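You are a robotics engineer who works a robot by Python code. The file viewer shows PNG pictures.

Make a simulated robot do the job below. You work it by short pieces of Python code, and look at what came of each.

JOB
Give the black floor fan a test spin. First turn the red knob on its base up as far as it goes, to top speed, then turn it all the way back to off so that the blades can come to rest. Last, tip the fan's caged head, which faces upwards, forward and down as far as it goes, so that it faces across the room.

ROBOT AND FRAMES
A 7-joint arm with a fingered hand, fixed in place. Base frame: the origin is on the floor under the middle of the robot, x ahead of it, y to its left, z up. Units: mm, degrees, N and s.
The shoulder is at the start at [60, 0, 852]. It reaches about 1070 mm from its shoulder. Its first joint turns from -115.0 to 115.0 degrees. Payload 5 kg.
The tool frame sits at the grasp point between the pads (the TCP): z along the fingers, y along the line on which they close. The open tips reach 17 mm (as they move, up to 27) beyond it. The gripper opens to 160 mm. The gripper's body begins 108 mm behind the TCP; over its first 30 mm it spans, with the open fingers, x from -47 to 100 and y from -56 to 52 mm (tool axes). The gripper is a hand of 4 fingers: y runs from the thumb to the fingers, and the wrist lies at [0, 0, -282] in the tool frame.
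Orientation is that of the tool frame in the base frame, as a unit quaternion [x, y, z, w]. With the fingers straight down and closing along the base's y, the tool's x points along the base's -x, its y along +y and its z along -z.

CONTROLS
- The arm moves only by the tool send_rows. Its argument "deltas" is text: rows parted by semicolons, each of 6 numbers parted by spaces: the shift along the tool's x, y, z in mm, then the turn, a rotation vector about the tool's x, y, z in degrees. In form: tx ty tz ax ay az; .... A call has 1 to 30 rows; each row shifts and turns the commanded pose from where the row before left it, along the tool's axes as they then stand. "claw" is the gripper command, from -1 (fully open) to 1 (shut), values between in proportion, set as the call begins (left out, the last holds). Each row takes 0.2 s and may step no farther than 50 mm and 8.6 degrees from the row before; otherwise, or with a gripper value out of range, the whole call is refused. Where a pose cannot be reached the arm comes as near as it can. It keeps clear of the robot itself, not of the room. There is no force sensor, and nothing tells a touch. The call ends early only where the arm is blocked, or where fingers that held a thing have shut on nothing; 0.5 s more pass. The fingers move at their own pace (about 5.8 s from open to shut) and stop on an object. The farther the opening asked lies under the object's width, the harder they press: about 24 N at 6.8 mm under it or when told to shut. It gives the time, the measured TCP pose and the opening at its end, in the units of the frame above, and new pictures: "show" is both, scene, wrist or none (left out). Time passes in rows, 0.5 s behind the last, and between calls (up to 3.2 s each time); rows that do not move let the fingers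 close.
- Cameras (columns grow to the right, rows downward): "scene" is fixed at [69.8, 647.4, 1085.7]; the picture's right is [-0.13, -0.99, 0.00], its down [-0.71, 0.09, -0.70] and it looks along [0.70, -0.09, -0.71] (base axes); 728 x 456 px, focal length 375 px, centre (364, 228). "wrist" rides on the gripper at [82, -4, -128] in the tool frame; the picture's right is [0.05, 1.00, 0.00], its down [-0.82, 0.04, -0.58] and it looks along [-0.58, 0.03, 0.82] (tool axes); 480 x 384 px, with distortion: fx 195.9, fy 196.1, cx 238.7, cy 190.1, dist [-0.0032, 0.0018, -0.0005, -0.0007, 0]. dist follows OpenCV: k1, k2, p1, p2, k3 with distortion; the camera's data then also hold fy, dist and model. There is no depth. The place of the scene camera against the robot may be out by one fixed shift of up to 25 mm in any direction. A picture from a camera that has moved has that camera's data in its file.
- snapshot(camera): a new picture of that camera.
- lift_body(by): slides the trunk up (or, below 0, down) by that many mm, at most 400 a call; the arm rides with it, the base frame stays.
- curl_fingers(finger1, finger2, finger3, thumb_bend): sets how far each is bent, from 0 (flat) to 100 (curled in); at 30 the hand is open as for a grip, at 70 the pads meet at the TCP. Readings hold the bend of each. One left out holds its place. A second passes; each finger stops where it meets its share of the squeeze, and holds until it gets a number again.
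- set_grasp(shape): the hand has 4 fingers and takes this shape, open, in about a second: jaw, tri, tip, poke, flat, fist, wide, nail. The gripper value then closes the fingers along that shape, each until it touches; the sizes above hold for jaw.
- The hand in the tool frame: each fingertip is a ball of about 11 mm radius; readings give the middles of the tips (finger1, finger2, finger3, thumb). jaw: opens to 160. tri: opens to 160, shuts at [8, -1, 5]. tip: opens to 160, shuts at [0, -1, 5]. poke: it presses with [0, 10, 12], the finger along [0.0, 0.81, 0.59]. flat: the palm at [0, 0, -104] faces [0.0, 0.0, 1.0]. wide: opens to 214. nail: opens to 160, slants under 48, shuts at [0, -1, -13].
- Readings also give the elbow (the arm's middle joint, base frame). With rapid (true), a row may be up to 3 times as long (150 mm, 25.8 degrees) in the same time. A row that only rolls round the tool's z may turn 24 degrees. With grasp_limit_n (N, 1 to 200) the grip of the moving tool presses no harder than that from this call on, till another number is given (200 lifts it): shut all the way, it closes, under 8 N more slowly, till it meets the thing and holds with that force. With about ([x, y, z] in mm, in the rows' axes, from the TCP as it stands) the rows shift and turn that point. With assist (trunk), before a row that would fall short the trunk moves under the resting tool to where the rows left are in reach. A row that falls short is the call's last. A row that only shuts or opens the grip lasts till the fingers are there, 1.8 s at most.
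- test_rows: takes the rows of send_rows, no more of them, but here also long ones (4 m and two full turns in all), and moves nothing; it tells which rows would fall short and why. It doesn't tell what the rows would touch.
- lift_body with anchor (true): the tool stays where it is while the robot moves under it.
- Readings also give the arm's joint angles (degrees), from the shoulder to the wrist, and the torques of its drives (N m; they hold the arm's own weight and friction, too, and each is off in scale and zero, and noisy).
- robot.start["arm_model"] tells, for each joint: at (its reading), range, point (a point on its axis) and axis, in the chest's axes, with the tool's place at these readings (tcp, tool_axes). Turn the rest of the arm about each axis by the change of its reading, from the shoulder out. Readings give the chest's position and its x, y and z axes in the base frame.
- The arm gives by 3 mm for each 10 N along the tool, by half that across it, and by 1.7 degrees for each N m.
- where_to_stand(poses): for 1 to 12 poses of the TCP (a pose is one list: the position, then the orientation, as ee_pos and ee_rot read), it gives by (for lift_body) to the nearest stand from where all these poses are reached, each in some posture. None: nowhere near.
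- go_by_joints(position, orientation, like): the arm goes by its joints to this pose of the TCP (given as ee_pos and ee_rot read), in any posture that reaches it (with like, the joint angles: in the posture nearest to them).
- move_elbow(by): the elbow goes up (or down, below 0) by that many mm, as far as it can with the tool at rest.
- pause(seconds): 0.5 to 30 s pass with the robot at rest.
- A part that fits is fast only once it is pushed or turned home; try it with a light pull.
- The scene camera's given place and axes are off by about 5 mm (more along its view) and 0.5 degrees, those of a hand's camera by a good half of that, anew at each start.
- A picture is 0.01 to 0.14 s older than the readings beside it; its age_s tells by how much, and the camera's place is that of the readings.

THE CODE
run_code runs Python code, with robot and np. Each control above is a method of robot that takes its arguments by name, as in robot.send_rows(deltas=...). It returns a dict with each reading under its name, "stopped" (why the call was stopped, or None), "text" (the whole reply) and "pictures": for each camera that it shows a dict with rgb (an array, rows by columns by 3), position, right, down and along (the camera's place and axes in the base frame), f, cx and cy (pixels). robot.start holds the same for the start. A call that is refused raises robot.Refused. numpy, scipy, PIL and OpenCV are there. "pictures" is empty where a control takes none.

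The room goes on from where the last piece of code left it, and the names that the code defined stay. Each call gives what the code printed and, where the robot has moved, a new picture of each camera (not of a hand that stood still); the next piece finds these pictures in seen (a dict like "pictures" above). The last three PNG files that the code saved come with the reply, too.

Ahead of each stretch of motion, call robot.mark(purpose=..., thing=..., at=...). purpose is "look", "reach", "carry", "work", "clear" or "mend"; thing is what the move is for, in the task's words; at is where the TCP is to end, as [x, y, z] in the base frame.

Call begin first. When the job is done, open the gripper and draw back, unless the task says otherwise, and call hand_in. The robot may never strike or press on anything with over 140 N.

Request:
begin()

```text
The code runs in /workdir/runs/start0.
clock: 0.0
ee_pos: [238.4, 395.1, 601.6]
ee_rot: [0.0, 1.0, 0.0, 0.0]
grip_width: 160.2
shape: jaw
bend: [30.0, 30.0, 30.0, 30.0]
fingertips: [[30.0, 90.5, 6.6], [-0.1, 90.2, 7.3], [-30.2, 89.9, 6.8], [0.1, -93.2, 3.9]]
joint angles: [-49.4, 24.0, 18.4, 124.2, -23.4, 39.0, -22.6]
joint torques: [0.44, -18.73, 1.75, -7.04, 0.09, -0.22, -0.15]
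elbow: [176.0, 155.4, 1189.9]
trunk travel left (down, up): [-461.0, 529.0]
chest position: [0.1, 0.5, 851.3]
chest axes: [[1.0, -0.0002, 0.0], [0.0002, 1.0, -0.0002], [0.0, 0.0002, 1.0]]
at 0 s; pictures: scene, wrist
```

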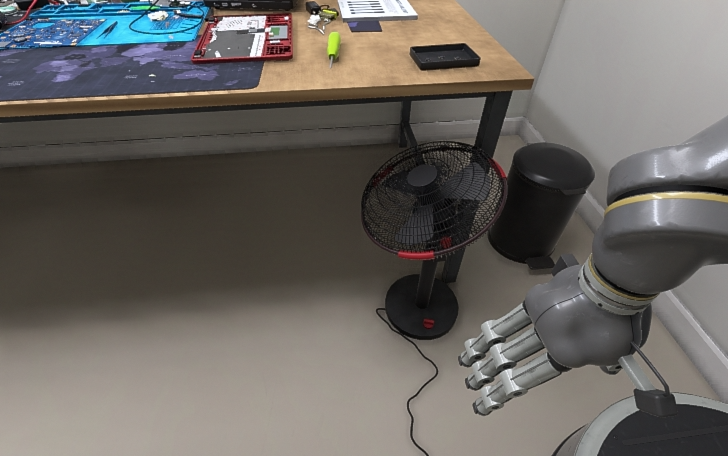

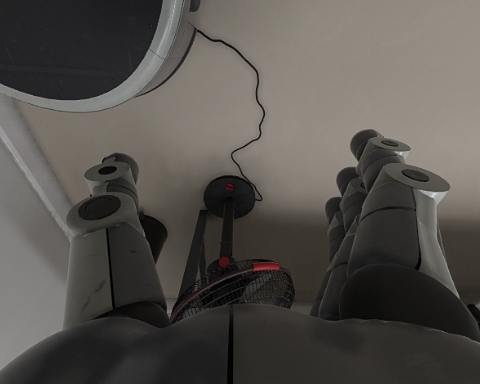

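```python
from PIL import Image
import json
st=robot.start
print(st.keys())
print(json.dumps(st['arm_model'],default=lambda o:o.tolist() if hasattr(o,'tolist') else str(o)))
for k,p in st['pictures'].items():
    print(k,{a:(b if a!='rgb' else b.shape) for a,b in p.items()})
S0=st['pictures']['scene'];W0=st['pictures']['wrist']
def crop(p,box,s,name,gam=1.0):
    a=p['rgb'] if isinstance(p,dict) else p
    a=(255*(a/255.)**gam).astype(np.uint8)
    im=Image.fromarray(a).crop(box);im=im.resize((im.width*s,im.height*s),Image.BICUBIC);im.save(name)
crop(S0,(340,125,540,355),5,'a.png',0.6)
crop(W0,(160,160,310,330),6,'b.png',0.6)
```

```text
dict_keys(['stopped', 'text', 'clock', 'ee_pos', 'ee_rot', 'grip_width', 'shape', 'bend', 'fingertips', 'joint angles', 'joint torques', 'elbow', 'trunk travel left (down, up)', 'chest position', 'chest axes', 'pictures', 'arm_model'])
{"at": [-49.4, 23.98, 18.35, 124.19, -23.44, 39.04, -22.59], "range": [[-112.0, 112.0], [-18.0, 155.0], [-147.0, 147.0], [2.0, 147.0], [-164.0, 164.0], [-164.0, 164.0], [-172.0, 172.0]], "point": [[60.0, -0.2, -99.9], [60.0, -0.2, 0.1], [90.7, 35.6, 106.1], [175.1, 153.2, 338.4], [206.2, 250.6, 255.0], [238.4, 395.2, 32.5], [238.5, 395.2, -37.5]], "axis": [[0.0, 0.0002, -1.0], [-0.7592, 0.6508, 0.0001], [0.2644, 0.3083, 0.9138], [-0.9078, 0.3993, 0.128], [0.1206, 0.541, -0.8323], [-0.7993, 0.3329, -0.5004], [0.0004, 0.0003, -1.0]], "slides": [false, false, false, false, false, false, false], "tcp": [238.5, 395.3, -249.3], "tool_axes": [[-1.0, 0.0001, -0.0004], [0.0001, 1.0, 0.0003], [0.0004, 0.0003, -1.0]]}
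scene {'position': array([  69.8,  647.4, 1085.7]), 'right': array([-0.1311, -0.9914,  0.    ]), 'down': array([-0.7059,  0.0934, -0.7021]), 'along': array([ 0.6961, -0.0921, -0.712 ]), 'f': 374.6, 'cx': 364.0, 'cy': 228.0, 'age_s': 0.031, 'rgb': (456, 728, 3)}
wrist {'position': array([156.2, 391.5, 729.2]), 'right': array([-5.130e-02,  9.987e-01, -6.000e-04]), 'down': array([0.8146, 0.0421, 0.5784]), 'along': array([ 0.5777,  0.0293, -0.8158]), 'f': 195.9, 'cx': 238.7, 'cy': 190.1, 'fy': 196.1, 'dist': array([-0.0032,  0.0018, -0.0005, -0.0007,  0.    ]), 'model': 'radial', 'age_s': 0.033, 'rgb': (384, 480, 3)}
at 0 s; pictures: a.png, b.png
```

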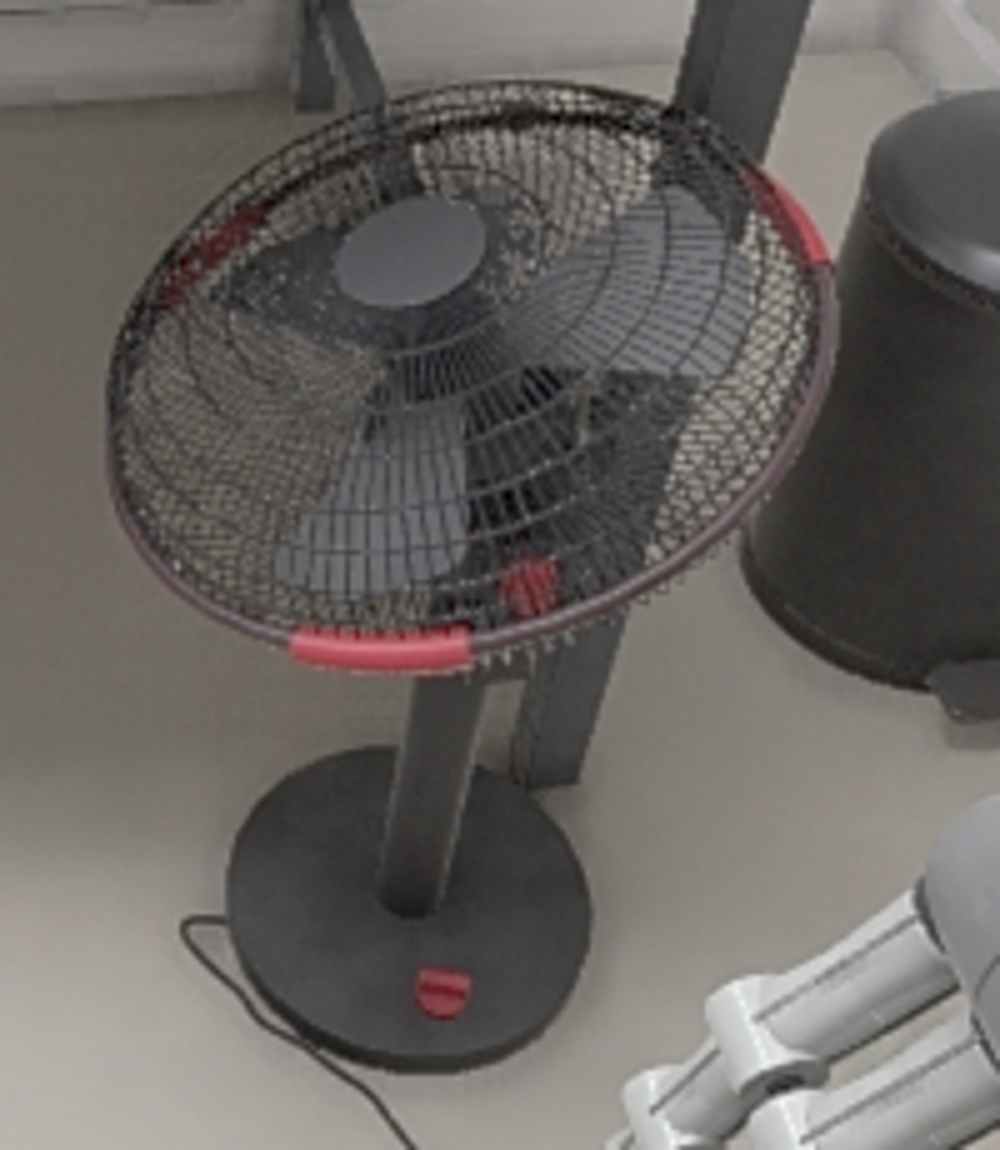

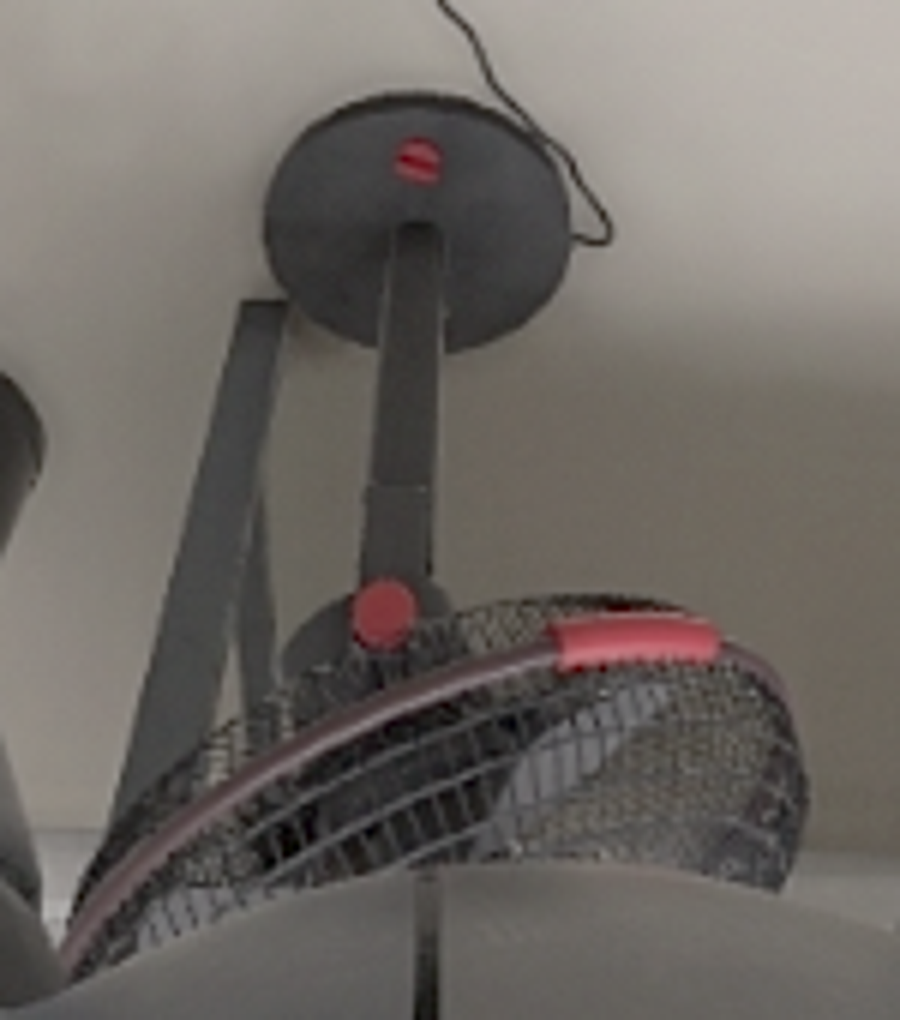

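```python
import cv2
from scipy.spatial.transform import Rotation as R
from scipy.optimize import least_squares
np.set_printoptions(precision=2,suppress=True)
def ray(p,u,v):
    if 'dist' in p:
        K=np.array([[p['f'],0,p['cx']],[0,p['fy'],p['cy']],[0,0,1]])
        x,y=cv2.undistortPoints(np.array([[[u,v]]],float),K,np.array(p['dist'],float))[0,0]
    else: x,y=(u-p['cx'])/p['f'],(v-p['cy'])/p['f']
    d=x*np.array(p['right'])+y*np.array(p['down'])+np.array(p['along']);return np.array(p['position'],float),d/np.linalg.norm(d)
def proj(p,X):
    X=np.atleast_2d(X)-np.array(p['position']);z=X@p['along'];x=X@p['right']/z;y=X@p['down']/z
    if 'dist' in p:
        k1,k2,p1,p2,k3=p['dist'];r=x*x+y*y;g=1+k1*r+k2*r*r
        x,y=x*g+2*p1*x*y+p2*(r+2*x*x),y*g+p1*(r+2*y*y)+2*p2*x*y
    return np.c_[p['cx']+p['f']*x,p['cy']+p.get('fy',p['f'])*y]
def tri(*obs):
    A=np.zeros((3,3));b=np.zeros(3);rs=[ray(*o) for o in obs]
    for o,d in rs:
        M=np.eye(3)-np.outer(d,d);A+=M;b+=M@o
    X=np.linalg.solve(A,b);return X,[round(float(np.linalg.norm(np.cross(X-o,d))),1) for o,d in rs]
def onz(p,u,v,z):
    o,d=ray(p,u,v);return o+d*(z-o[2])/d[2]
sa=lambda x,y:(S0,340+x/5-.5,125+y/5-.5)
wb=lambda x,y:(W0,160+x/6-.5,160+y/6-.5)
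print('knob',tri(sa(443,990),wb(418,161)))
print('osc knob',tri(sa(530,588),wb(384,612)))
print('clip a',tri(sa(292,645),wb(720,640)))
print('clip b',tri(sa(470,650),wb(555,645)))
print('base centre',tri(sa(410,900),wb(416,230)))
for z in (0,20,40,60): print(z,onz(*sa(443,990),z),onz(*wb(418,161),z))
print('leg foot',onz(*sa(578,785),0),onz(*wb(243,300),0))
print('cord',onz(*sa(185,922),3),onz(*wb(608,240),3))
crop(S0,(400,300,460,345),16,'a.png',0.6)
crop(W0,(205,170,260,215),16,'b.png',0.6)
```

```text
knob (array([647.77, 369.92,  27.61]), [11.3, 11.3])
osc knob (array([671.07, 366.31, 382.98]), [9.2, 9.2])
clip a (array([590.56, 508.31, 449.47]), [11.2, 11.2])
clip b (array([563.94, 437.1 , 469.3 ]), [9.2, 9.2])
base centre (array([732.71, 368.38,  -0.18]), [11.7, 11.7])
0 [674.96 356.56   0.  ] [654.06 373.77   0.  ]
20 [663.82 361.91  20.  ] [640.41 374.26  20.  ]
40 [652.67 367.27  40.  ] [626.75 374.74  40.  ]
60 [641.52 372.63  60.  ] [613.1  375.23  60.  ]
leg foot [822.85 219.87   0.  ] [798.86 234.03   0.  ]
cord [745.87 515.75   3.  ] [719.16 524.36   3.  ]
at 0 s; pictures: a.png, b.png
```

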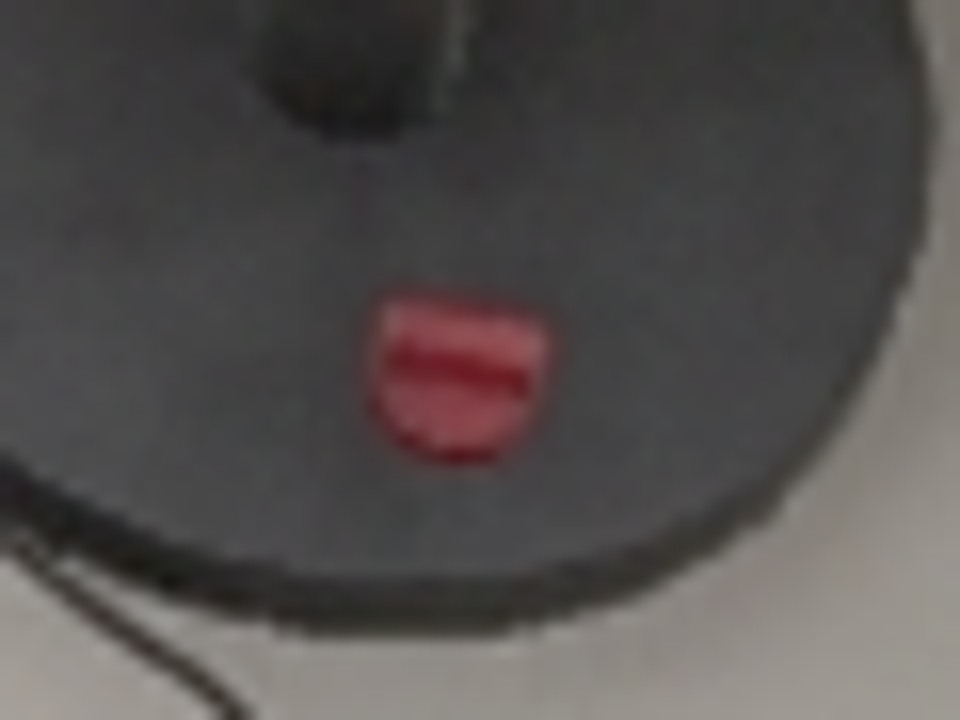

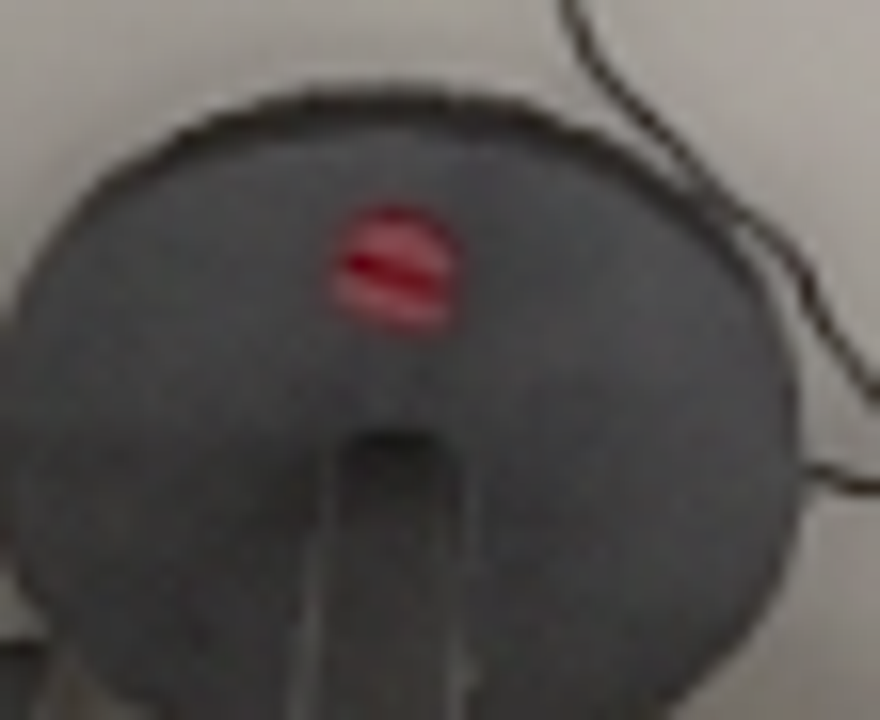

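```python
from PIL import ImageDraw
def T(r): return np.array(r['ee_pos'],float),R.from_quat(r['ee_rot'])
p0,R0=T(st)
tips=p0+R0.apply(st['fingertips'])
print(tips,proj(S0,tips),proj(W0,tips))
def over(p,box,s,name,pts=(),lines=(),gam=0.7):
    a=(255*(p['rgb']/255.)**gam).astype(np.uint8)
    im=Image.fromarray(a).crop(box);im=im.resize((im.width*s,im.height*s),Image.BICUBIC);d=ImageDraw.Draw(im)
    f=lambda X:(proj(p,X)+.5-np.array(box[:2]))*s
    for X in pts:
        for u,v in f(X): d.ellipse([u-3,v-3,u+3,v+3],outline=(0,255,0))
    for L in lines: d.line([tuple(q) for q in f(L)],fill=(0,255,255))
    im.save(name)
over(S0,(440,310,560,430),8,'a.png',[tips],gam=1)
crop(S0,(360,280,500,456),6,'b.png',1)
crop(W0,(170,10,310,220),5,'c.png',0.7)
```

```text
[[208.4 485.6 595. ]
 [238.5 485.3 594.3]
 [268.6 485.  594.8]
 [238.3 301.9 597.7]] [[479.64 416.27]
 [471.66 391.74]
 [464.52 368.91]
 [605.73 372.4 ]] [[364.13 147.25]
 [347.88 181.48]
 [335.4  209.69]
 [118.06 173.36]]
at 0 s; pictures: a.png, b.png, c.png
```

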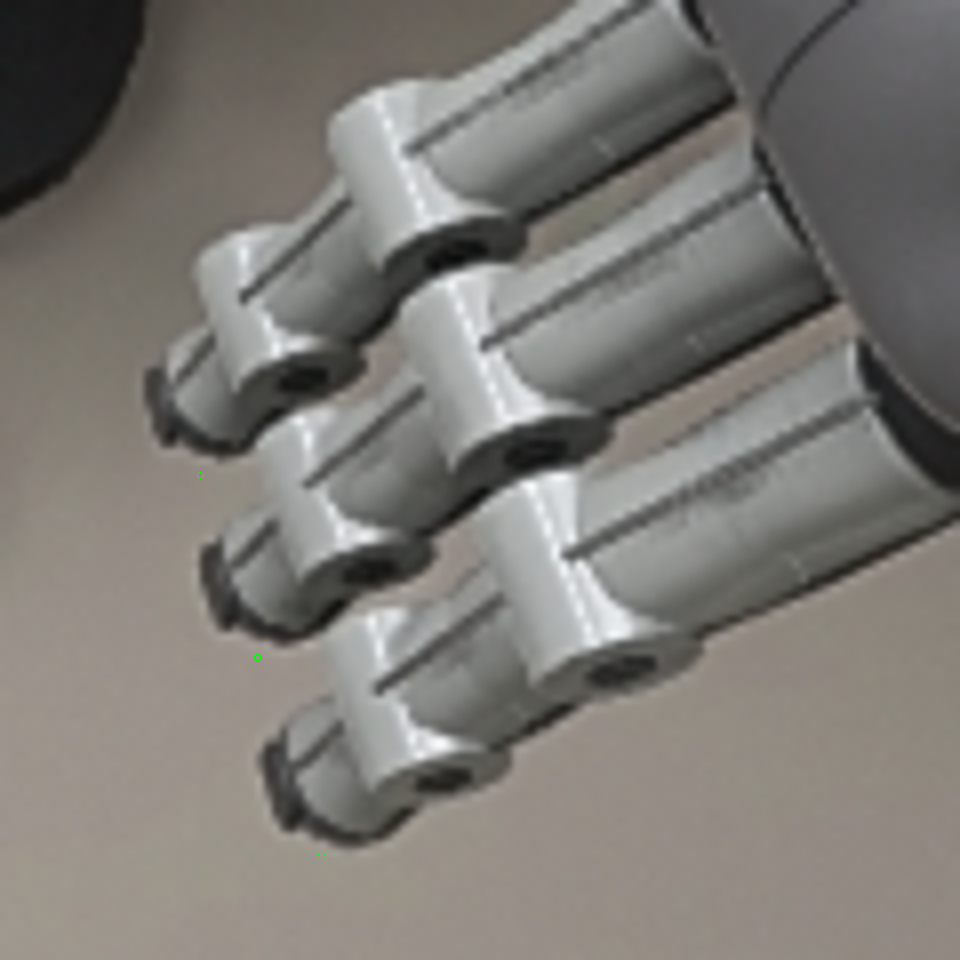

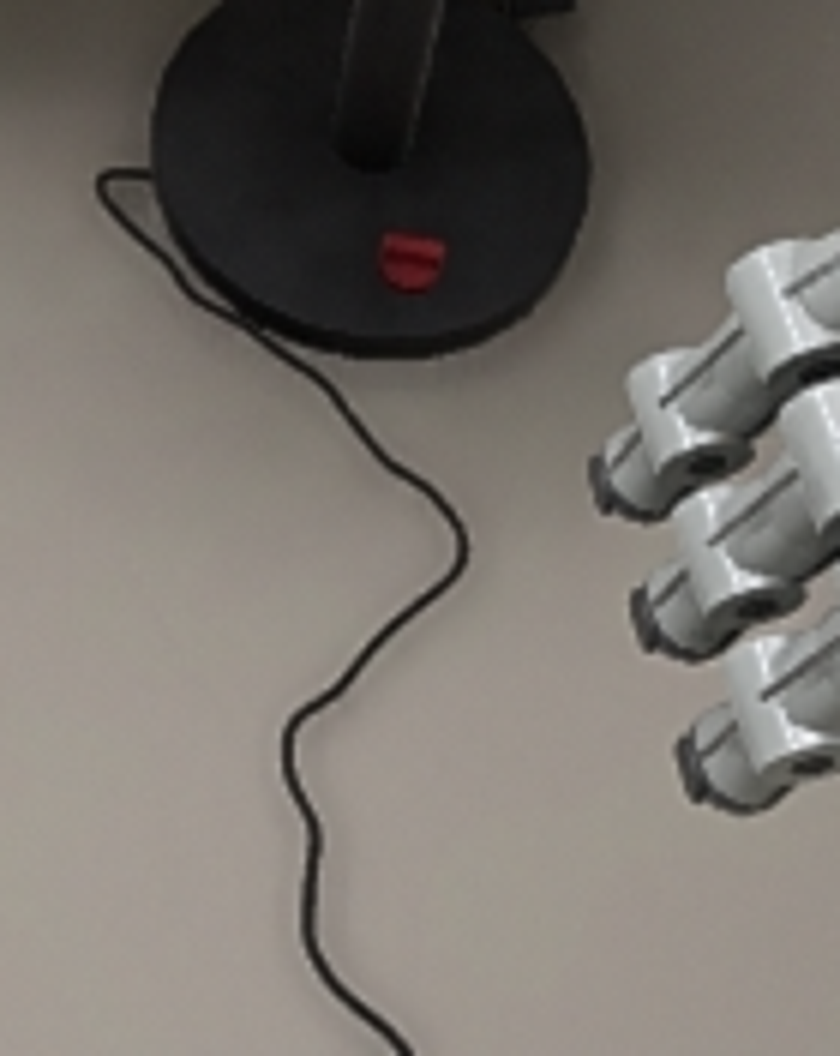

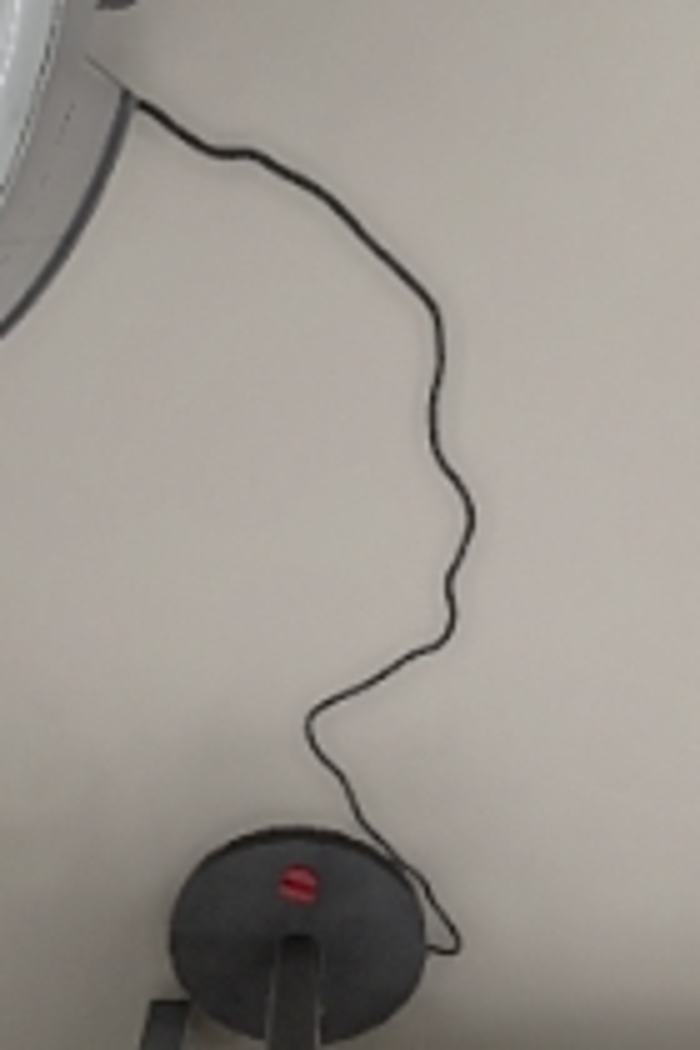

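```python
sb=lambda x,y:(360+x/6-.5,280+y/6-.5)
wc=lambda x,y:(170+x/5-.5,10+y/5-.5)
fl=[(sb(464,555),wc(310,722)),(sb(100,180),wc(458,947)),(sb(290,730),wc(448,638)),(sb(315,835),wc(449,585)),(sb(310,935),wc(471,520)),(sa(578,785)[1:],wb(243,300)[1:])]
for a,b in fl: print(onz(S0,*a,3),onz(W0,*b,3),onz(W0,*b,3)-onz(S0,*a,3))
cor=[(sa(443,990)[1:],wb(418,161)[1:]),(sa(530,588)[1:],wb(384,612)[1:]),(sa(292,645)[1:],wb(720,640)[1:]),(sa(470,650)[1:],wb(555,645)[1:])]
tp=[(440+x/8-.5,310+y/8-.5) for x,y in [(335,780),(268,582),(208,400)]]
def mk(x):
    S=dict(S0);S['position']=S0['position']+x[:3];Q=R.from_rotvec(np.radians(x[3:6]))
    for k in('right','down','along'):S[k]=Q.apply(S0[k])
    return S
def res(x):
    S=mk(x);r=[]
    for a,b in fl: r+=list((onz(W0,*b,3)-onz(S,*a,3))[:2]/5)
    for a,b in cor: 
        o1,d1=ray(S,*a);o2,d2=ray(W0,*b);n=np.cross(d1,d2);r.append((o1-o2)@n/np.linalg.norm(n)/3)
    r+=list((proj(S,tips[:3])-tp).ravel()/2)
    return np.r_[r,x[:3]/20,x[3:]/.4]
o=least_squares(res,np.zeros(6));print(o.x,o.fun);xs=o.x;S1=mk(xs)
for a,b in cor: print(tri((S1,*a),(W0,*b)))
```

```text
[510.04 372.89   3.  ] [494.09 379.58   3.  ] [-15.95   6.69   0.  ]
[743.72 517.21   3.  ] [715.54 525.2    3.  ] [-28.19   7.98   0.  ]
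[440.02 475.13   3.  ] [419.28 482.63   3.  ] [-20.74   7.5    0.  ]
[393.8  473.66   3.  ] [379.18 478.9    3.  ] [-14.62   5.23   0.  ]
[353.99 484.85   3.  ] [332.5  489.41   3.  ] [-21.49   4.55  -0.  ]
[820.77 221.05   3.  ] [796.22 234.68   3.  ] [-24.56  13.63   0.  ]
[ -1.68  -1.76 -16.82   0.11   0.57   0.34] [ 0.68 -0.31 -0.42  0.2  -0.5   0.37  0.52 -0.02 -1.01 -0.06  0.47 -0.15
  0.42 -0.26  1.24  0.17  0.04 -0.37  0.21 -0.34  0.37 -0.44 -0.08 -0.09
 -0.84  0.27  1.41  0.86]
(array([635.62, 374.18,  28.01]), [0.6, 0.6])
(array([646.04, 373.47, 391.54]), [0.4, 0.4])
(array([572.94, 509.96, 452.11]), [1.9, 1.9])
(array([545.53, 440.88, 473.04]), [0.3, 0.3])
at 0 s; pictures: none, as the robot has not moved
```

```python
def circ(c,n,r,N=200):
    n=np.array(n,float);n/=np.linalg.norm(n);a=np.cross(n,[0,0,1.]) if abs(n[2])<.99 else np.cross(n,[1.,0,0]);a/=np.linalg.norm(a);b=np.cross(n,a)
    t=np.linspace(0,2*np.pi,N);return np.array(c)+r*(np.outer(np.cos(t),a)+np.outer(np.sin(t),b))
def dcurve(C,q):
    A=C[:-1];B=C[1:];out=[]
    for p in q:
        t=np.clip(((p-A)*(B-A)).sum(1)/((B-A)**2).sum(1),0,1);out.append(np.linalg.norm(A+t[:,None]*(B-A)-p,axis=1).min())
    return np.array(out)
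rs=np.array([sa(*q)[1:] for q in [(292,645),(380,655),(470,650),(560,622),(650,577),(740,510),(800,430),(828,350),(825,270),(790,210),(750,175),(520,118),(260,215),(170,295),(112,450),(135,530),(200,600)]])
rw=np.array([wb(*q)[1:] for q in [(720,640),(640,635),(555,645),(450,675),(350,720),(250,780),(150,860),(75,950),(770,670),(795,720)]])
nv=lambda az,el:np.array([np.cos(np.radians(el))*np.cos(np.radians(az)),np.cos(np.radians(el))*np.sin(np.radians(az)),np.sin(np.radians(el))])
def res(x):
    C=circ(x[:3],nv(x[3],x[4]),x[5]);return np.r_[dcurve(proj(S1,C),rs),dcurve(proj(W0,C),rw)]
o=least_squares(res,[700,400,470,70,65,160]);print(o.x,o.fun);rim=o.x
# base top
bs=np.array([sa(*q)[1:] for q in [(228,890),(260,800),(340,752),(530,795),(590,900),(560,1000),(500,1045),(420,1055),(330,1035),(260,975)]])
bw=np.array([wb(*q)[1:] for q in [(265,215),(290,300),(360,345),(490,342),(555,280),(568,200),(520,130),(420,103),(320,130)]])
def res(x):
    C=circ(x[:3],[0,0,1],x[3]);return np.r_[dcurve(proj(S1,C),bs),dcurve(proj(W0,C),bw),(x[2]-20)/5]
o=least_squares(res,[710,370,20,110]);print(o.x,o.fun);base=o.x
n=nv(rim[3],rim[4])
ax=[rim[:3]+n*t for t in (-150,-100,-50,0,50)]
over(S1,(340,125,540,355),5,'a.png',[ax],[circ(rim[:3],n,rim[5]),circ(base[:3],[0,0,1],base[3]),[base[:3],base[:3]+[0,0,400]]],.6)
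over(W0,(160,160,310,330),6,'b.png',[ax,[base[:3]*[1,1,0]+[0,0,z] for z in range(50,450,50)]],[circ(rim[:3],n,rim[5]),circ(base[:3],[0,0,1],base[3]),[base[:3],base[:3]+[0,0,400]]],.6)
print('table corner',[onz(S1,533,79,z) for z in (600,650,700,750)])
print('bin',onz(S1,490,237,0),onz(S1,520,262,0),onz(S1,540,272,0))
```

```text
[710.9  411.   485.91  89.47  68.51 169.12] [0.16 0.32 0.18 0.5  0.76 0.13 0.03 0.34 0.83 0.12 0.42 0.16 0.58 0.3
 0.17 0.67 1.06 0.72 0.33 0.57 0.65 0.34 0.07 0.43 0.47 0.38 1.41]
[714.36 376.17  18.51 118.47] [ 0.11  0.01  0.08  0.13  0.29  0.58  0.09  0.63  0.08  0.27  0.18  0.4
  0.39  0.25  0.95  0.15  1.43  0.82  0.48 -0.3 ]
table corner [array([1038.85,   41.95,  600.  ]), array([935.33, 106.32, 650.  ]), array([831.81, 170.7 , 700.  ]), array([728.3 , 235.08, 750.  ])]
bin [983.68  38.27   0.  ] [850.61 -26.     0.  ] [798.12 -77.9    0.  ]
at 0 s; pictures: a.png, b.png
```

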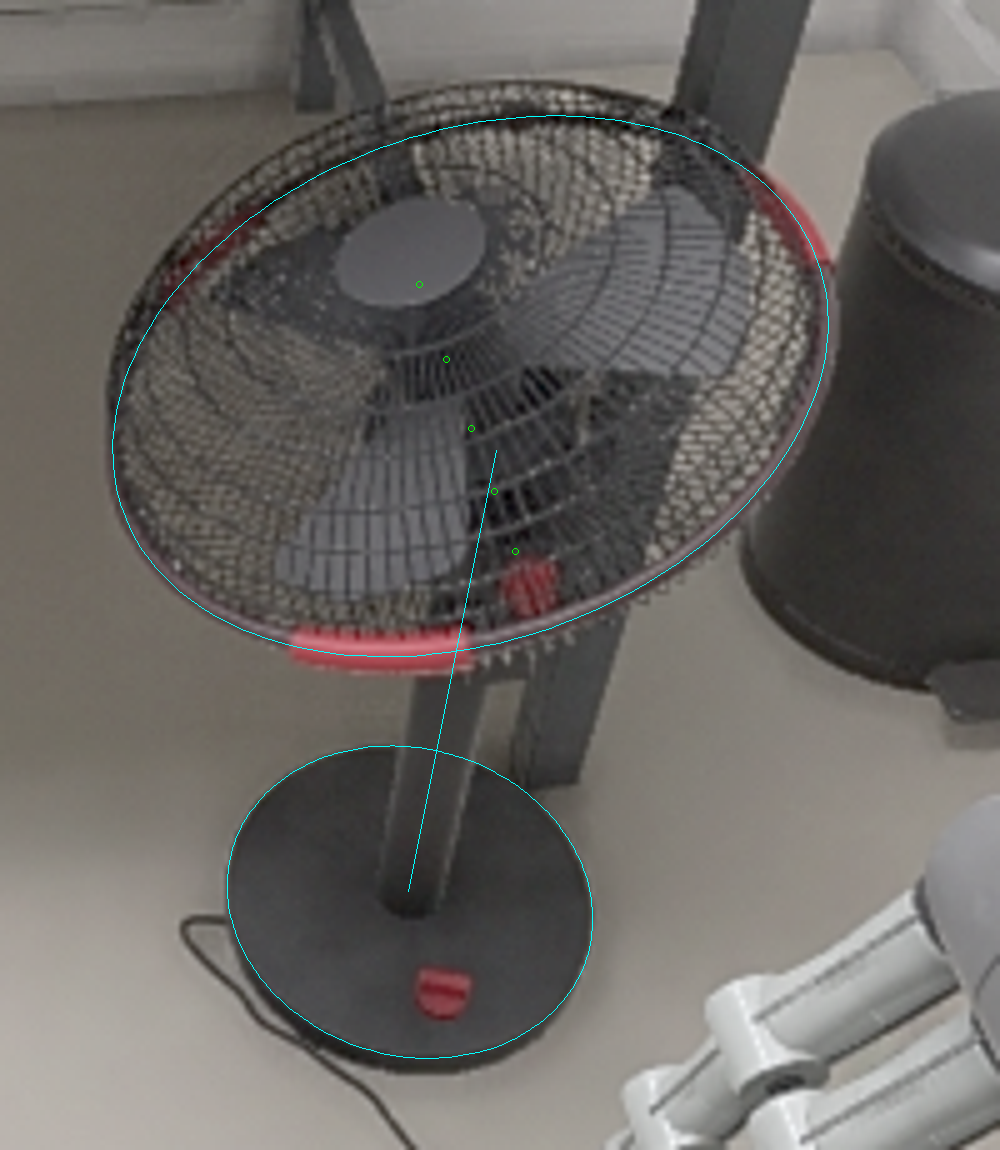

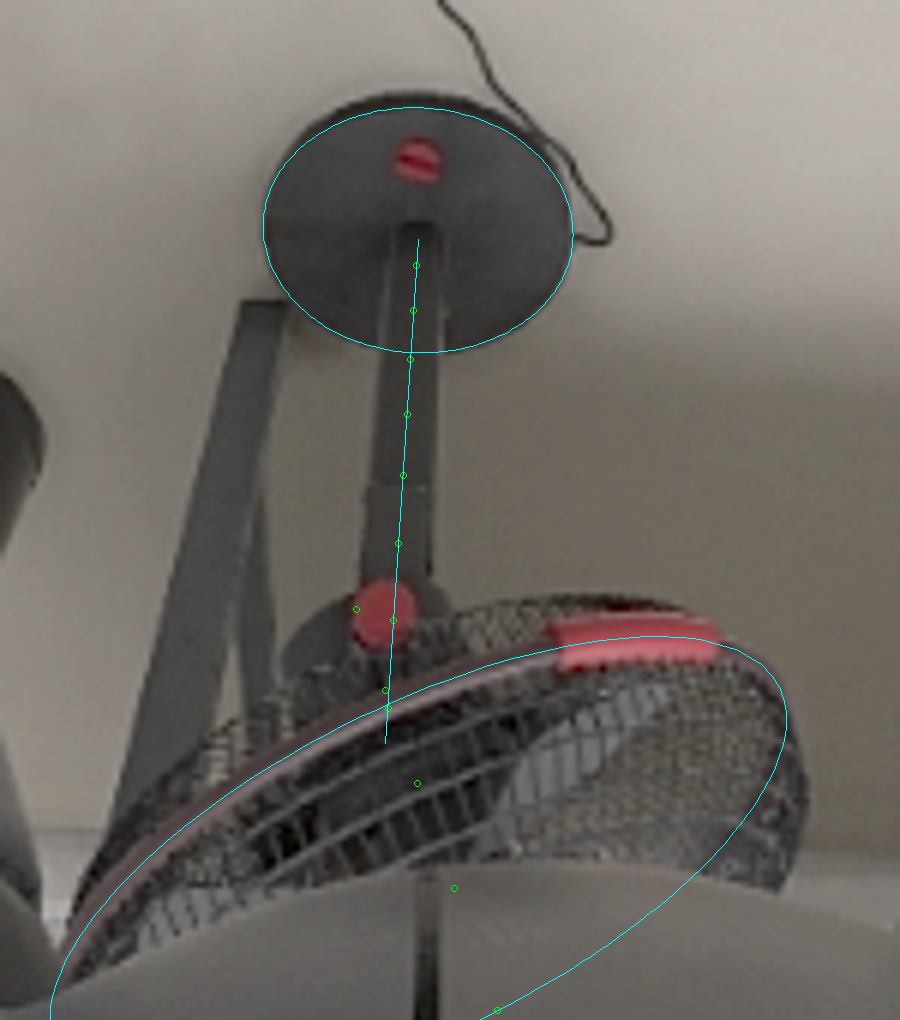

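```python
am=st['arm_model']
def fk(q,chest):
    pts=np.array(am['point'],float);axs=np.array(am['axis'],float);axs/=np.linalg.norm(axs,axis=1)[:,None]
    tcp=np.array(am['tcp'],float);A=np.array(am['tool_axes'],float)
    for i in range(7):
        Q=R.from_rotvec(axs[i]*np.radians(q[i]-am['at'][i]));c=pts[i].copy()
        pts[i:]=Q.apply(pts[i:]-c)+c;axs[i:]=Q.apply(axs[i:]);tcp=Q.apply(tcp-c)+c;A=Q.apply(A)
    return tcp+chest,R.from_matrix(A.T),pts+chest,axs
def ik(p,Q,q0,chest):
    lo,hi=np.array(am['range']).T
    def f(q):
        t,A,_,_=fk(q,chest);return np.r_[t-p,np.degrees((A*Q.inv()).as_rotvec())*5,(q-q0)*0.01]
    o=least_squares(f,np.clip(q0,lo+.1,hi-.1),bounds=(lo,hi));return o.x,np.linalg.norm(o.fun[:6])
Rz=lambda a:R.from_euler('z',a,degrees=True)
Rd=R.from_quat([0,1,0,0])
def hand(xaz,lean,laz):
    # tool x toward azimuth xaz, wrist leaning by lean toward azimuth laz
    d=nv(laz,0);return R.from_rotvec(np.cross([0,0,1],d)*np.radians(lean))*Rz(xaz-180)*Rd
s16=lambda x,y:(S1,400+x/16-.5,300+y/16-.5);w16=lambda x,y:(W0,205+x/16-.5,170+y/16-.5)
a,b=onz(*s16(385,352),32),onz(*s16(535,382),32);print(a,b,np.degrees(np.arctan2(*(a-b)[[1,0]])))
a,b=onz(*w16(455,290),32),onz(*w16(340,262),32);print(a,b,np.degrees(np.arctan2(*(a-b)[[1,0]])))
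K=np.array([636,374,42.])
for cz in (451,551):
    q=np.array(st['joint angles'])
    for xaz,lean,laz in [(215,20,200),(250,20,220),(205,20,195),(160,20,170),(115,18,150),(70,14,130)]:
        q,e=ik(K,hand(xaz,lean,laz),q,np.array([0,0,cz]));P=fk(q,np.array([0,0,cz]))[2];print(cz,xaz,q,round(e,1),P[3],P[5])
print(robot.where_to_stand(poses=[list(K)+list(hand(*h).as_quat()) for h in [(250,20,220),(160,20,170),(115,18,150),(70,14,130)]])['text'])
crop(S0,(520,100,728,456),3,'a.png',0.8)
```

```text
[639.24 387.98  32.  ] [629.25 360.78  32.  ] 69.85145492102384
[638.12 390.99  32.  ] [630.59 359.83  32.  ] 76.42411294299883
451 215 [-29.3   58.99   7.99  89.26 -47.38  18.93 -58.02] 0.0 [364.01 176.69 616.98] [545.44 341.08 306.82]
451 250 [-16.17  61.07  21.73  89.72 -56.42  20.   -93.52] 0.0 [398.16 113.06 606.19] [562.15 312.14 306.82]
451 205 [-33.3   58.95   3.55  88.67 -40.99  19.06 -51.75] 0.0 [352.63 194.97 616.95] [542.93 349.08 306.82]
451 160 [-44.72  61.58  -8.23  83.04 -27.68  28.24 -17.71] 0.0 [318.91 248.3  600.92] [541.09 390.71 306.81]
451 115 [-49.6   65.63 -15.68  74.99 -15.77  40.8   12.24] 0.0 [306.64 273.2  576.19] [560.54 417.5  310.  ]
451 70 [-50.86  69.87 -21.91  66.65  -5.12  53.66  42.27] 0.0 [308.63 282.01 549.94] [592.08 426.22 315.41]
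551 215 [-32.85  71.23   3.17  81.72 -48.35  12.28 -51.27] 0.0 [377.18 207.2  638.35] [545.44 341.07 306.82]
551 250 [-20.21  72.6   16.39  82.2  -60.76  13.39 -85.61] 0.0 [413.19 141.74 630.74] [562.15 312.12 306.82]
551 205 [-36.3   71.39  -0.6   81.1  -40.05  12.63 -46.68] 0.0 [365.87 223.98 637.19] [542.93 349.08 306.82]
551 160 [-45.86  74.19 -10.29  75.2  -24.29  23.   -14.95] 0.0 [331.6  269.65 619.23] [541.09 390.71 306.81]
551 115 [-49.59  78.08 -16.67  66.7  -11.68  36.53  14.2 ] 0.0 [319.03 286.65 594.08] [560.54 417.5  310.  ]
551 70 [-49.92  82.19 -22.23  57.68  -1.25  50.11  44.37] 0.0 [321.37 287.28 567.52] [592.08 426.22 315.41]
by: -400.0
at 0 s; pictures: scene, wrist, a.png
```

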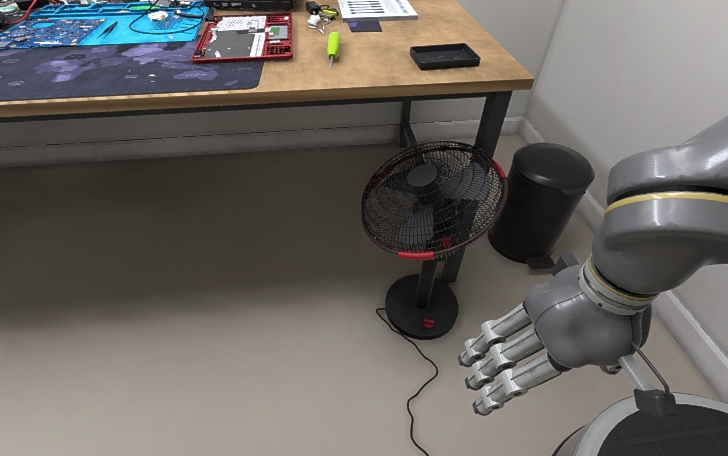

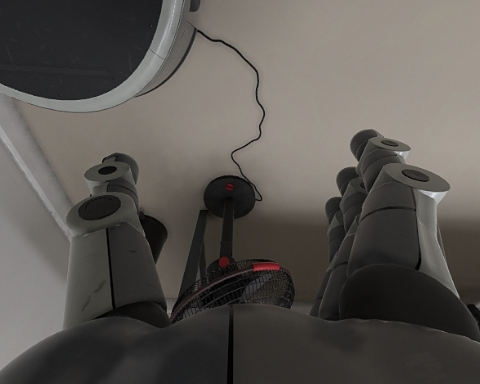

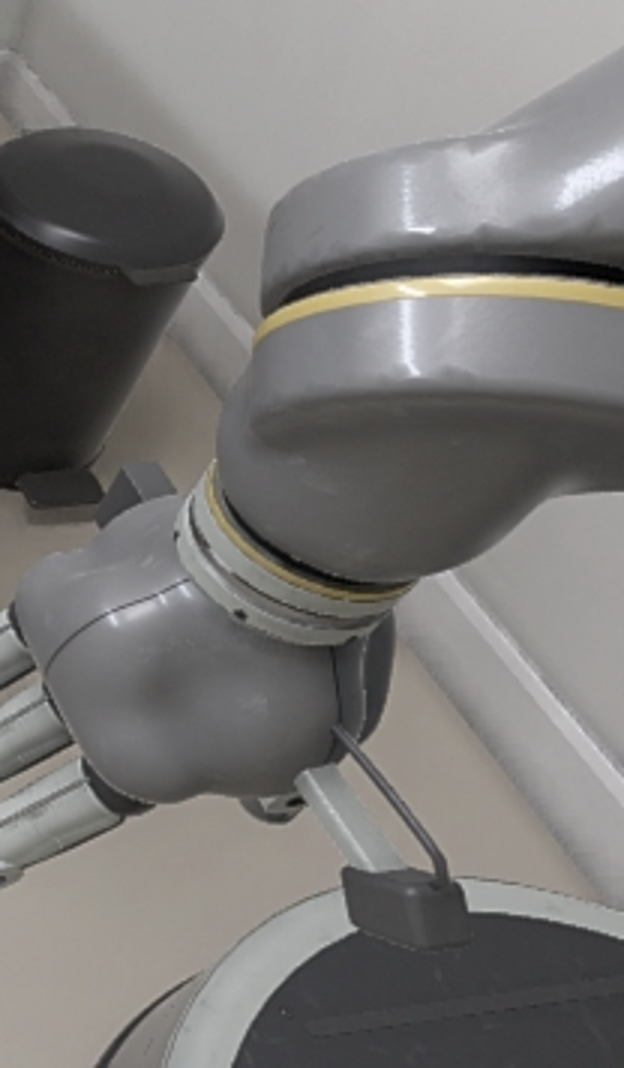

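```python
for uv in [(90,112),(130,100),(160,82),(195,35)]:
    print(uv,[ (onz(W0,*uv,z)[:2].round(),round(np.linalg.norm(onz(W0,*uv,z)[:2]))) for z in (0,150,300)])
cmd=[p0.copy(),R0];last=st;log=[]
def interp(a,b,mm=35,deg=6,n=None):
    n=n or int(np.ceil(max(np.linalg.norm(b[0]-a[0])/mm,np.degrees((b[1]*a[1].inv()).magnitude())/deg,1e-6)))
    rv=(b[1]*a[1].inv()).as_rotvec()
    return [(a[0]+(b[0]-a[0])*i/n,R.from_rotvec(rv*i/n)*a[1]) for i in range(1,n+1)]
def rows(path,start=None):
    p,Q=start or cmd;out=[]
    for p2,Q2 in path:
        out.append(' '.join('%.3f'%v for v in np.r_[Q.inv().apply(p2-p),np.degrees((Q.inv()*Q2).as_rotvec())]));p,Q=p2,Q2
    return '; '.join(out)
def show(r):
    p,Q=T(r)
    print('t',r['clock'],'stop',r['stopped'],'pos',p,'err',p-cmd[0],'roterr',np.degrees((Q*cmd[1].inv()).as_rotvec()),'w',r['grip_width'])
    print('  q',r['joint angles'],'tau',r['joint torques'],'chest',r['chest position'][2]);print('  bend',r['bend'],'tips',r['fingertips'])
def go(path,quiet=False,**kw):
    global cmd,last
    r=robot.send_rows(deltas=rows(path),**kw);cmd=[path[-1][0].copy(),path[-1][1]];last=r;log.append((list(cmd),r))
    if not quiet: show(r)
    if r['stopped']: print(r['text'])
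    return r
```

```text
(90, 112) [(array([ 360., -128.]), 382), (array([318., -21.]), 319), (array([276.,  86.]), 289)]
(130, 100) [(array([313.,  25.]), 314), (array([281., 100.]), 298), (array([248., 176.]), 304)]
(160, 82) [(array([252., 138.]), 287), (array([233., 190.]), 300), (array([213., 242.]), 322)]
(195, 35) [(array([125., 262.]), 290), (array([131., 289.]), 317), (array([138., 315.]), 344)]
at 0 s; pictures: none, as the robot has not moved
```

```python
robot.mark(purpose="reach",thing="red knob on the fan's base",at=[636,374,45])
r=robot.lift_body(by=-400);last=r;cmd=[cmd[0]+[0,0,-400],cmd[1]];show(r);print(r['text'])
Qa=hand(252,22,225)
pa=K-Qa.apply([0,0,1])*30+np.array([-60,0,20])
print(pa)
path=interp(cmd,(pa,Qa))
print(len(path),robot.test_rows(deltas=rows(path))['text'])
```

```text
t 5.5 stop None pos [239.2 396.1 202.8] err [0.8 1.  1.2] roterr [0. 0. 0.] w 160.2
  q [-49.4, 24.0, 18.3, 124.1, -23.5, 39.1, -22.6] tau [0.38, -18.97, 1.7, -7.04, 0.11, -0.29, -0.02] chest 452.7
  bend [30.0, 30.0, 30.0, 30.0] tips [[29.8, 90.3, 5.3], [0.0, 90.3, 6.1], [-29.9, 90.0, 6.1], [0.1, -93.2, 3.9]]
clock: 5.5
ee_pos: [239.2, 396.1, 202.8]
ee_rot: [0.0, 1.0, 0.0, 0.0]
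grip_width: 160.2
shape: jaw
bend: [30.0, 30.0, 30.0, 30.0]
fingertips: [[29.8, 90.3, 5.3], [0.0, 90.3, 6.1], [-29.9, 90.0, 6.1], [0.1, -93.2, 3.9]]
joint angles: [-49.4, 24.0, 18.3, 124.1, -23.5, 39.1, -22.6]
joint torques: [0.38, -18.97, 1.7, -7.04, 0.11, -0.29, -0.02]
elbow: [176.2, 156.5, 789.3]
trunk travel left (down, up): [-61.0, 929.0]
chest position: [-0.3, 0.1, 452.7]
chest axes: [[1.0, 0.0, -0.0001], [0.0, 1.0, -0.0003], [0.0001, 0.0003, 1.0]]
[568.05 366.05  89.82]
13 every row is in reach
fingertips at the last pose, as now bent (base frame): [[479.0, 371.0, 60.0], [486.0, 398.0, 70.0], [494.0, 425.0, 80.0], [655.0, 337.0, 103.0]]
at 5 s; pictures: scene, wrist
```

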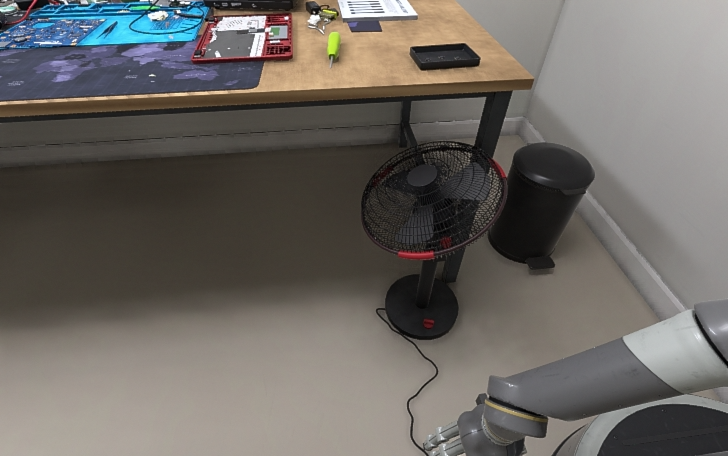

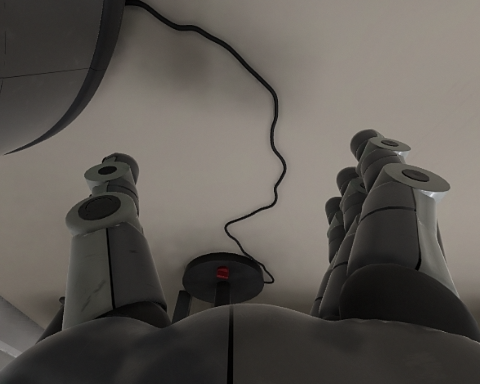

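```python
W1=seen['wrist'];Sc1=seen['scene']
def fixS(p):
    S=dict(S1);S['rgb']=p['rgb'];return S
def avg(cam,n=6):
    ps=[robot.snapshot(camera=cam)['pictures'][cam] for _ in range(n)]
    p=dict(ps[-1]);p['rgb']=np.mean([q['rgb'] for q in ps],0);return p
W1=avg('wrist');print(robot.snapshot(camera='wrist')['text'])
crop(W1,(175,240,275,310),10,'a.png',0.5)
crop(W1,(208,260,238,285),32,'b.png',0.6)
```

```text
taken
at 5 s; pictures: a.png, b.png
```

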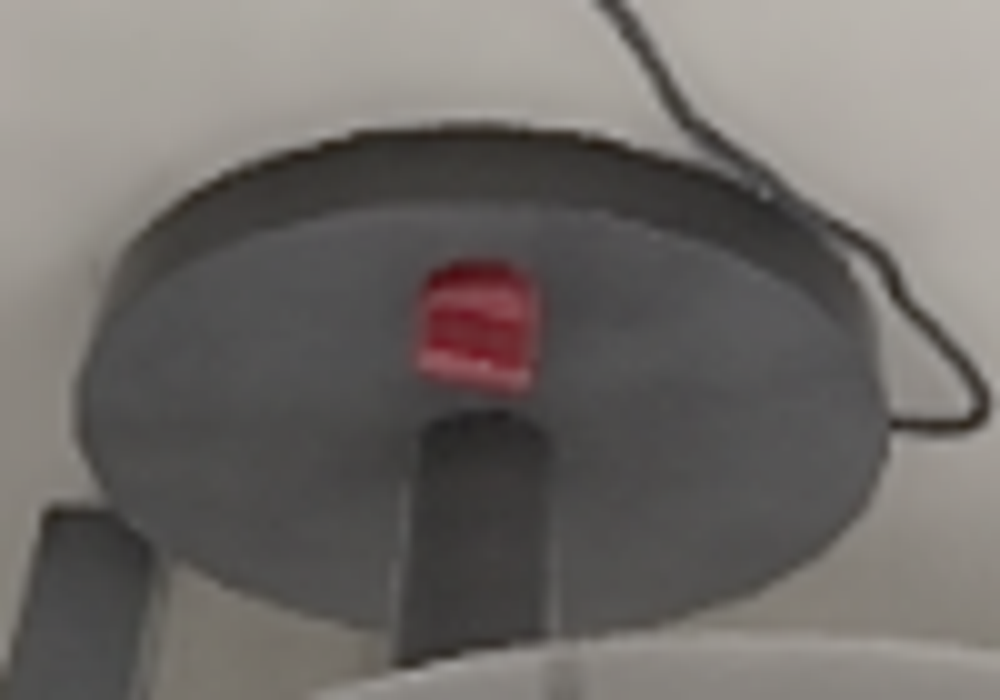

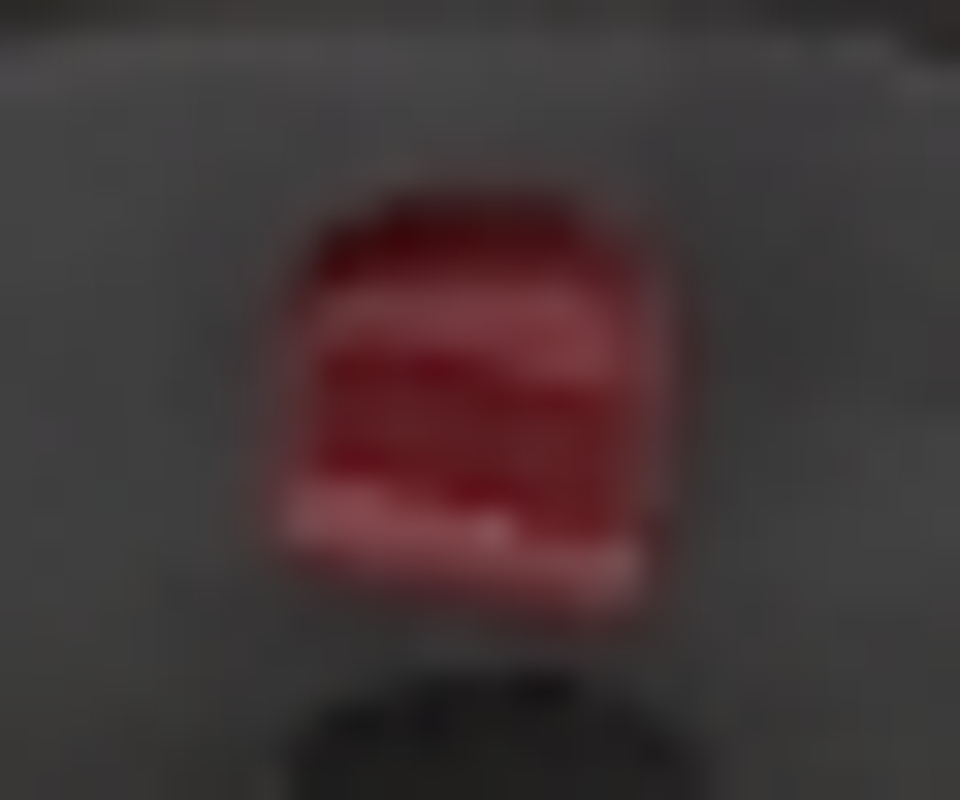

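```python
r=robot.curl_fingers(finger1=100,finger2=56,finger3=100,thumb_bend=56);last=r;show(r)
```

```text
t 6.7 stop None pos [239.2 396.1 202.5] err [0.8 1.  0.9] roterr [0. 0. 0.] w 115.4
  q [-49.4, 24.0, 18.3, 124.1, -23.5, 39.1, -22.6] tau [0.19, -18.57, 1.78, -6.2, 0.09, -0.09, -0.03] chest 452.7
  bend [48.0, 45.0, 48.0, 34.0] tips [[30.1, 51.5, 13.6], [0.3, 58.7, 12.6], [-29.5, 50.3, 13.5], [0.1, -76.0, 8.3]]
at 7 s; pictures: scene, wrist
```

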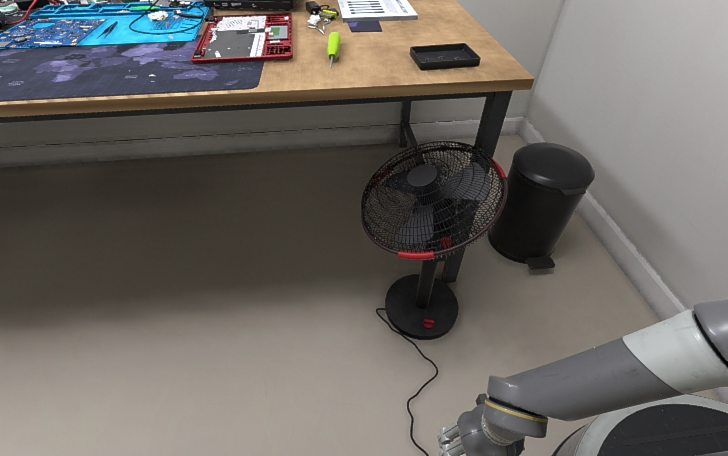

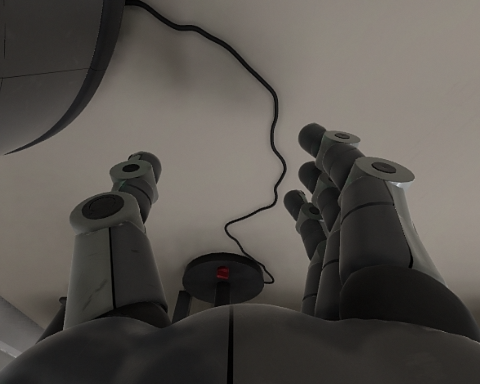

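```python
Qa=hand(163,20,163)
pa=np.array([565,390,105.])
path=interp(cmd,(pa,Qa),mm=28)
print(robot.test_rows(deltas=rows(path))['text'])
r=go(path)
```

```text
every row is in reach
fingertips at the last pose, as now bent (base frame): [[558.0, 446.0, 82.0], [587.0, 446.0, 94.0], [611.0, 430.0, 103.0], [546.0, 317.0, 97.0]]
t 9.8 stop None pos [564.5 389.1 107.7] err [-0.5 -0.9  2.7] roterr [-0.24  0.12 -0.1 ] w 30.7
  q [-48.8, 50.8, -4.7, 93.2, -38.3, 35.2, -11.1] tau [0.41, -28.46, -2.12, -7.5, -0.33, -0.17, -0.15] chest 452.7
  bend [89.0, 56.0, 89.0, 56.0] tips [[30.4, -24.6, -25.7], [0.1, 38.5, 7.1], [-30.5, -25.3, -26.2], [-0.2, -41.0, 4.7]]
at 10 s; pictures: scene, wrist
```

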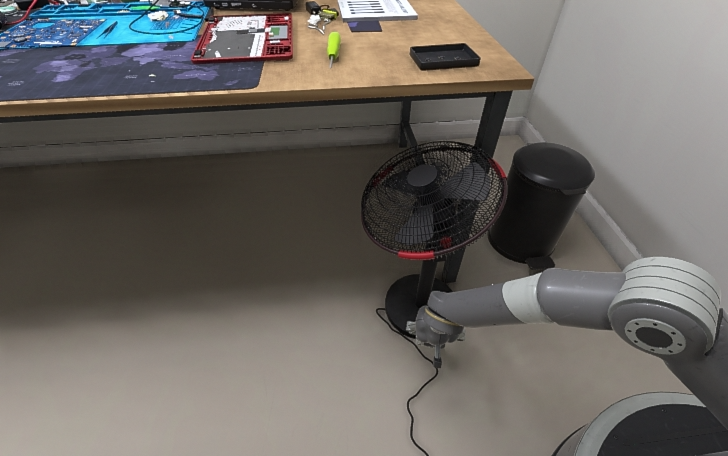

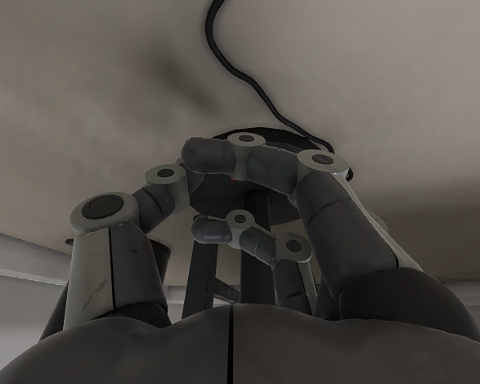

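```python
r=robot.snapshot(camera='wrist');print(r.keys())
W2=r['pictures']['wrist']
crop(W2,(120,90,380,290),4,'a.png',0.6)
```

```text
dict_keys(['stopped', 'text', 'taken', 'pictures'])
at 10 s; pictures: a.png
```

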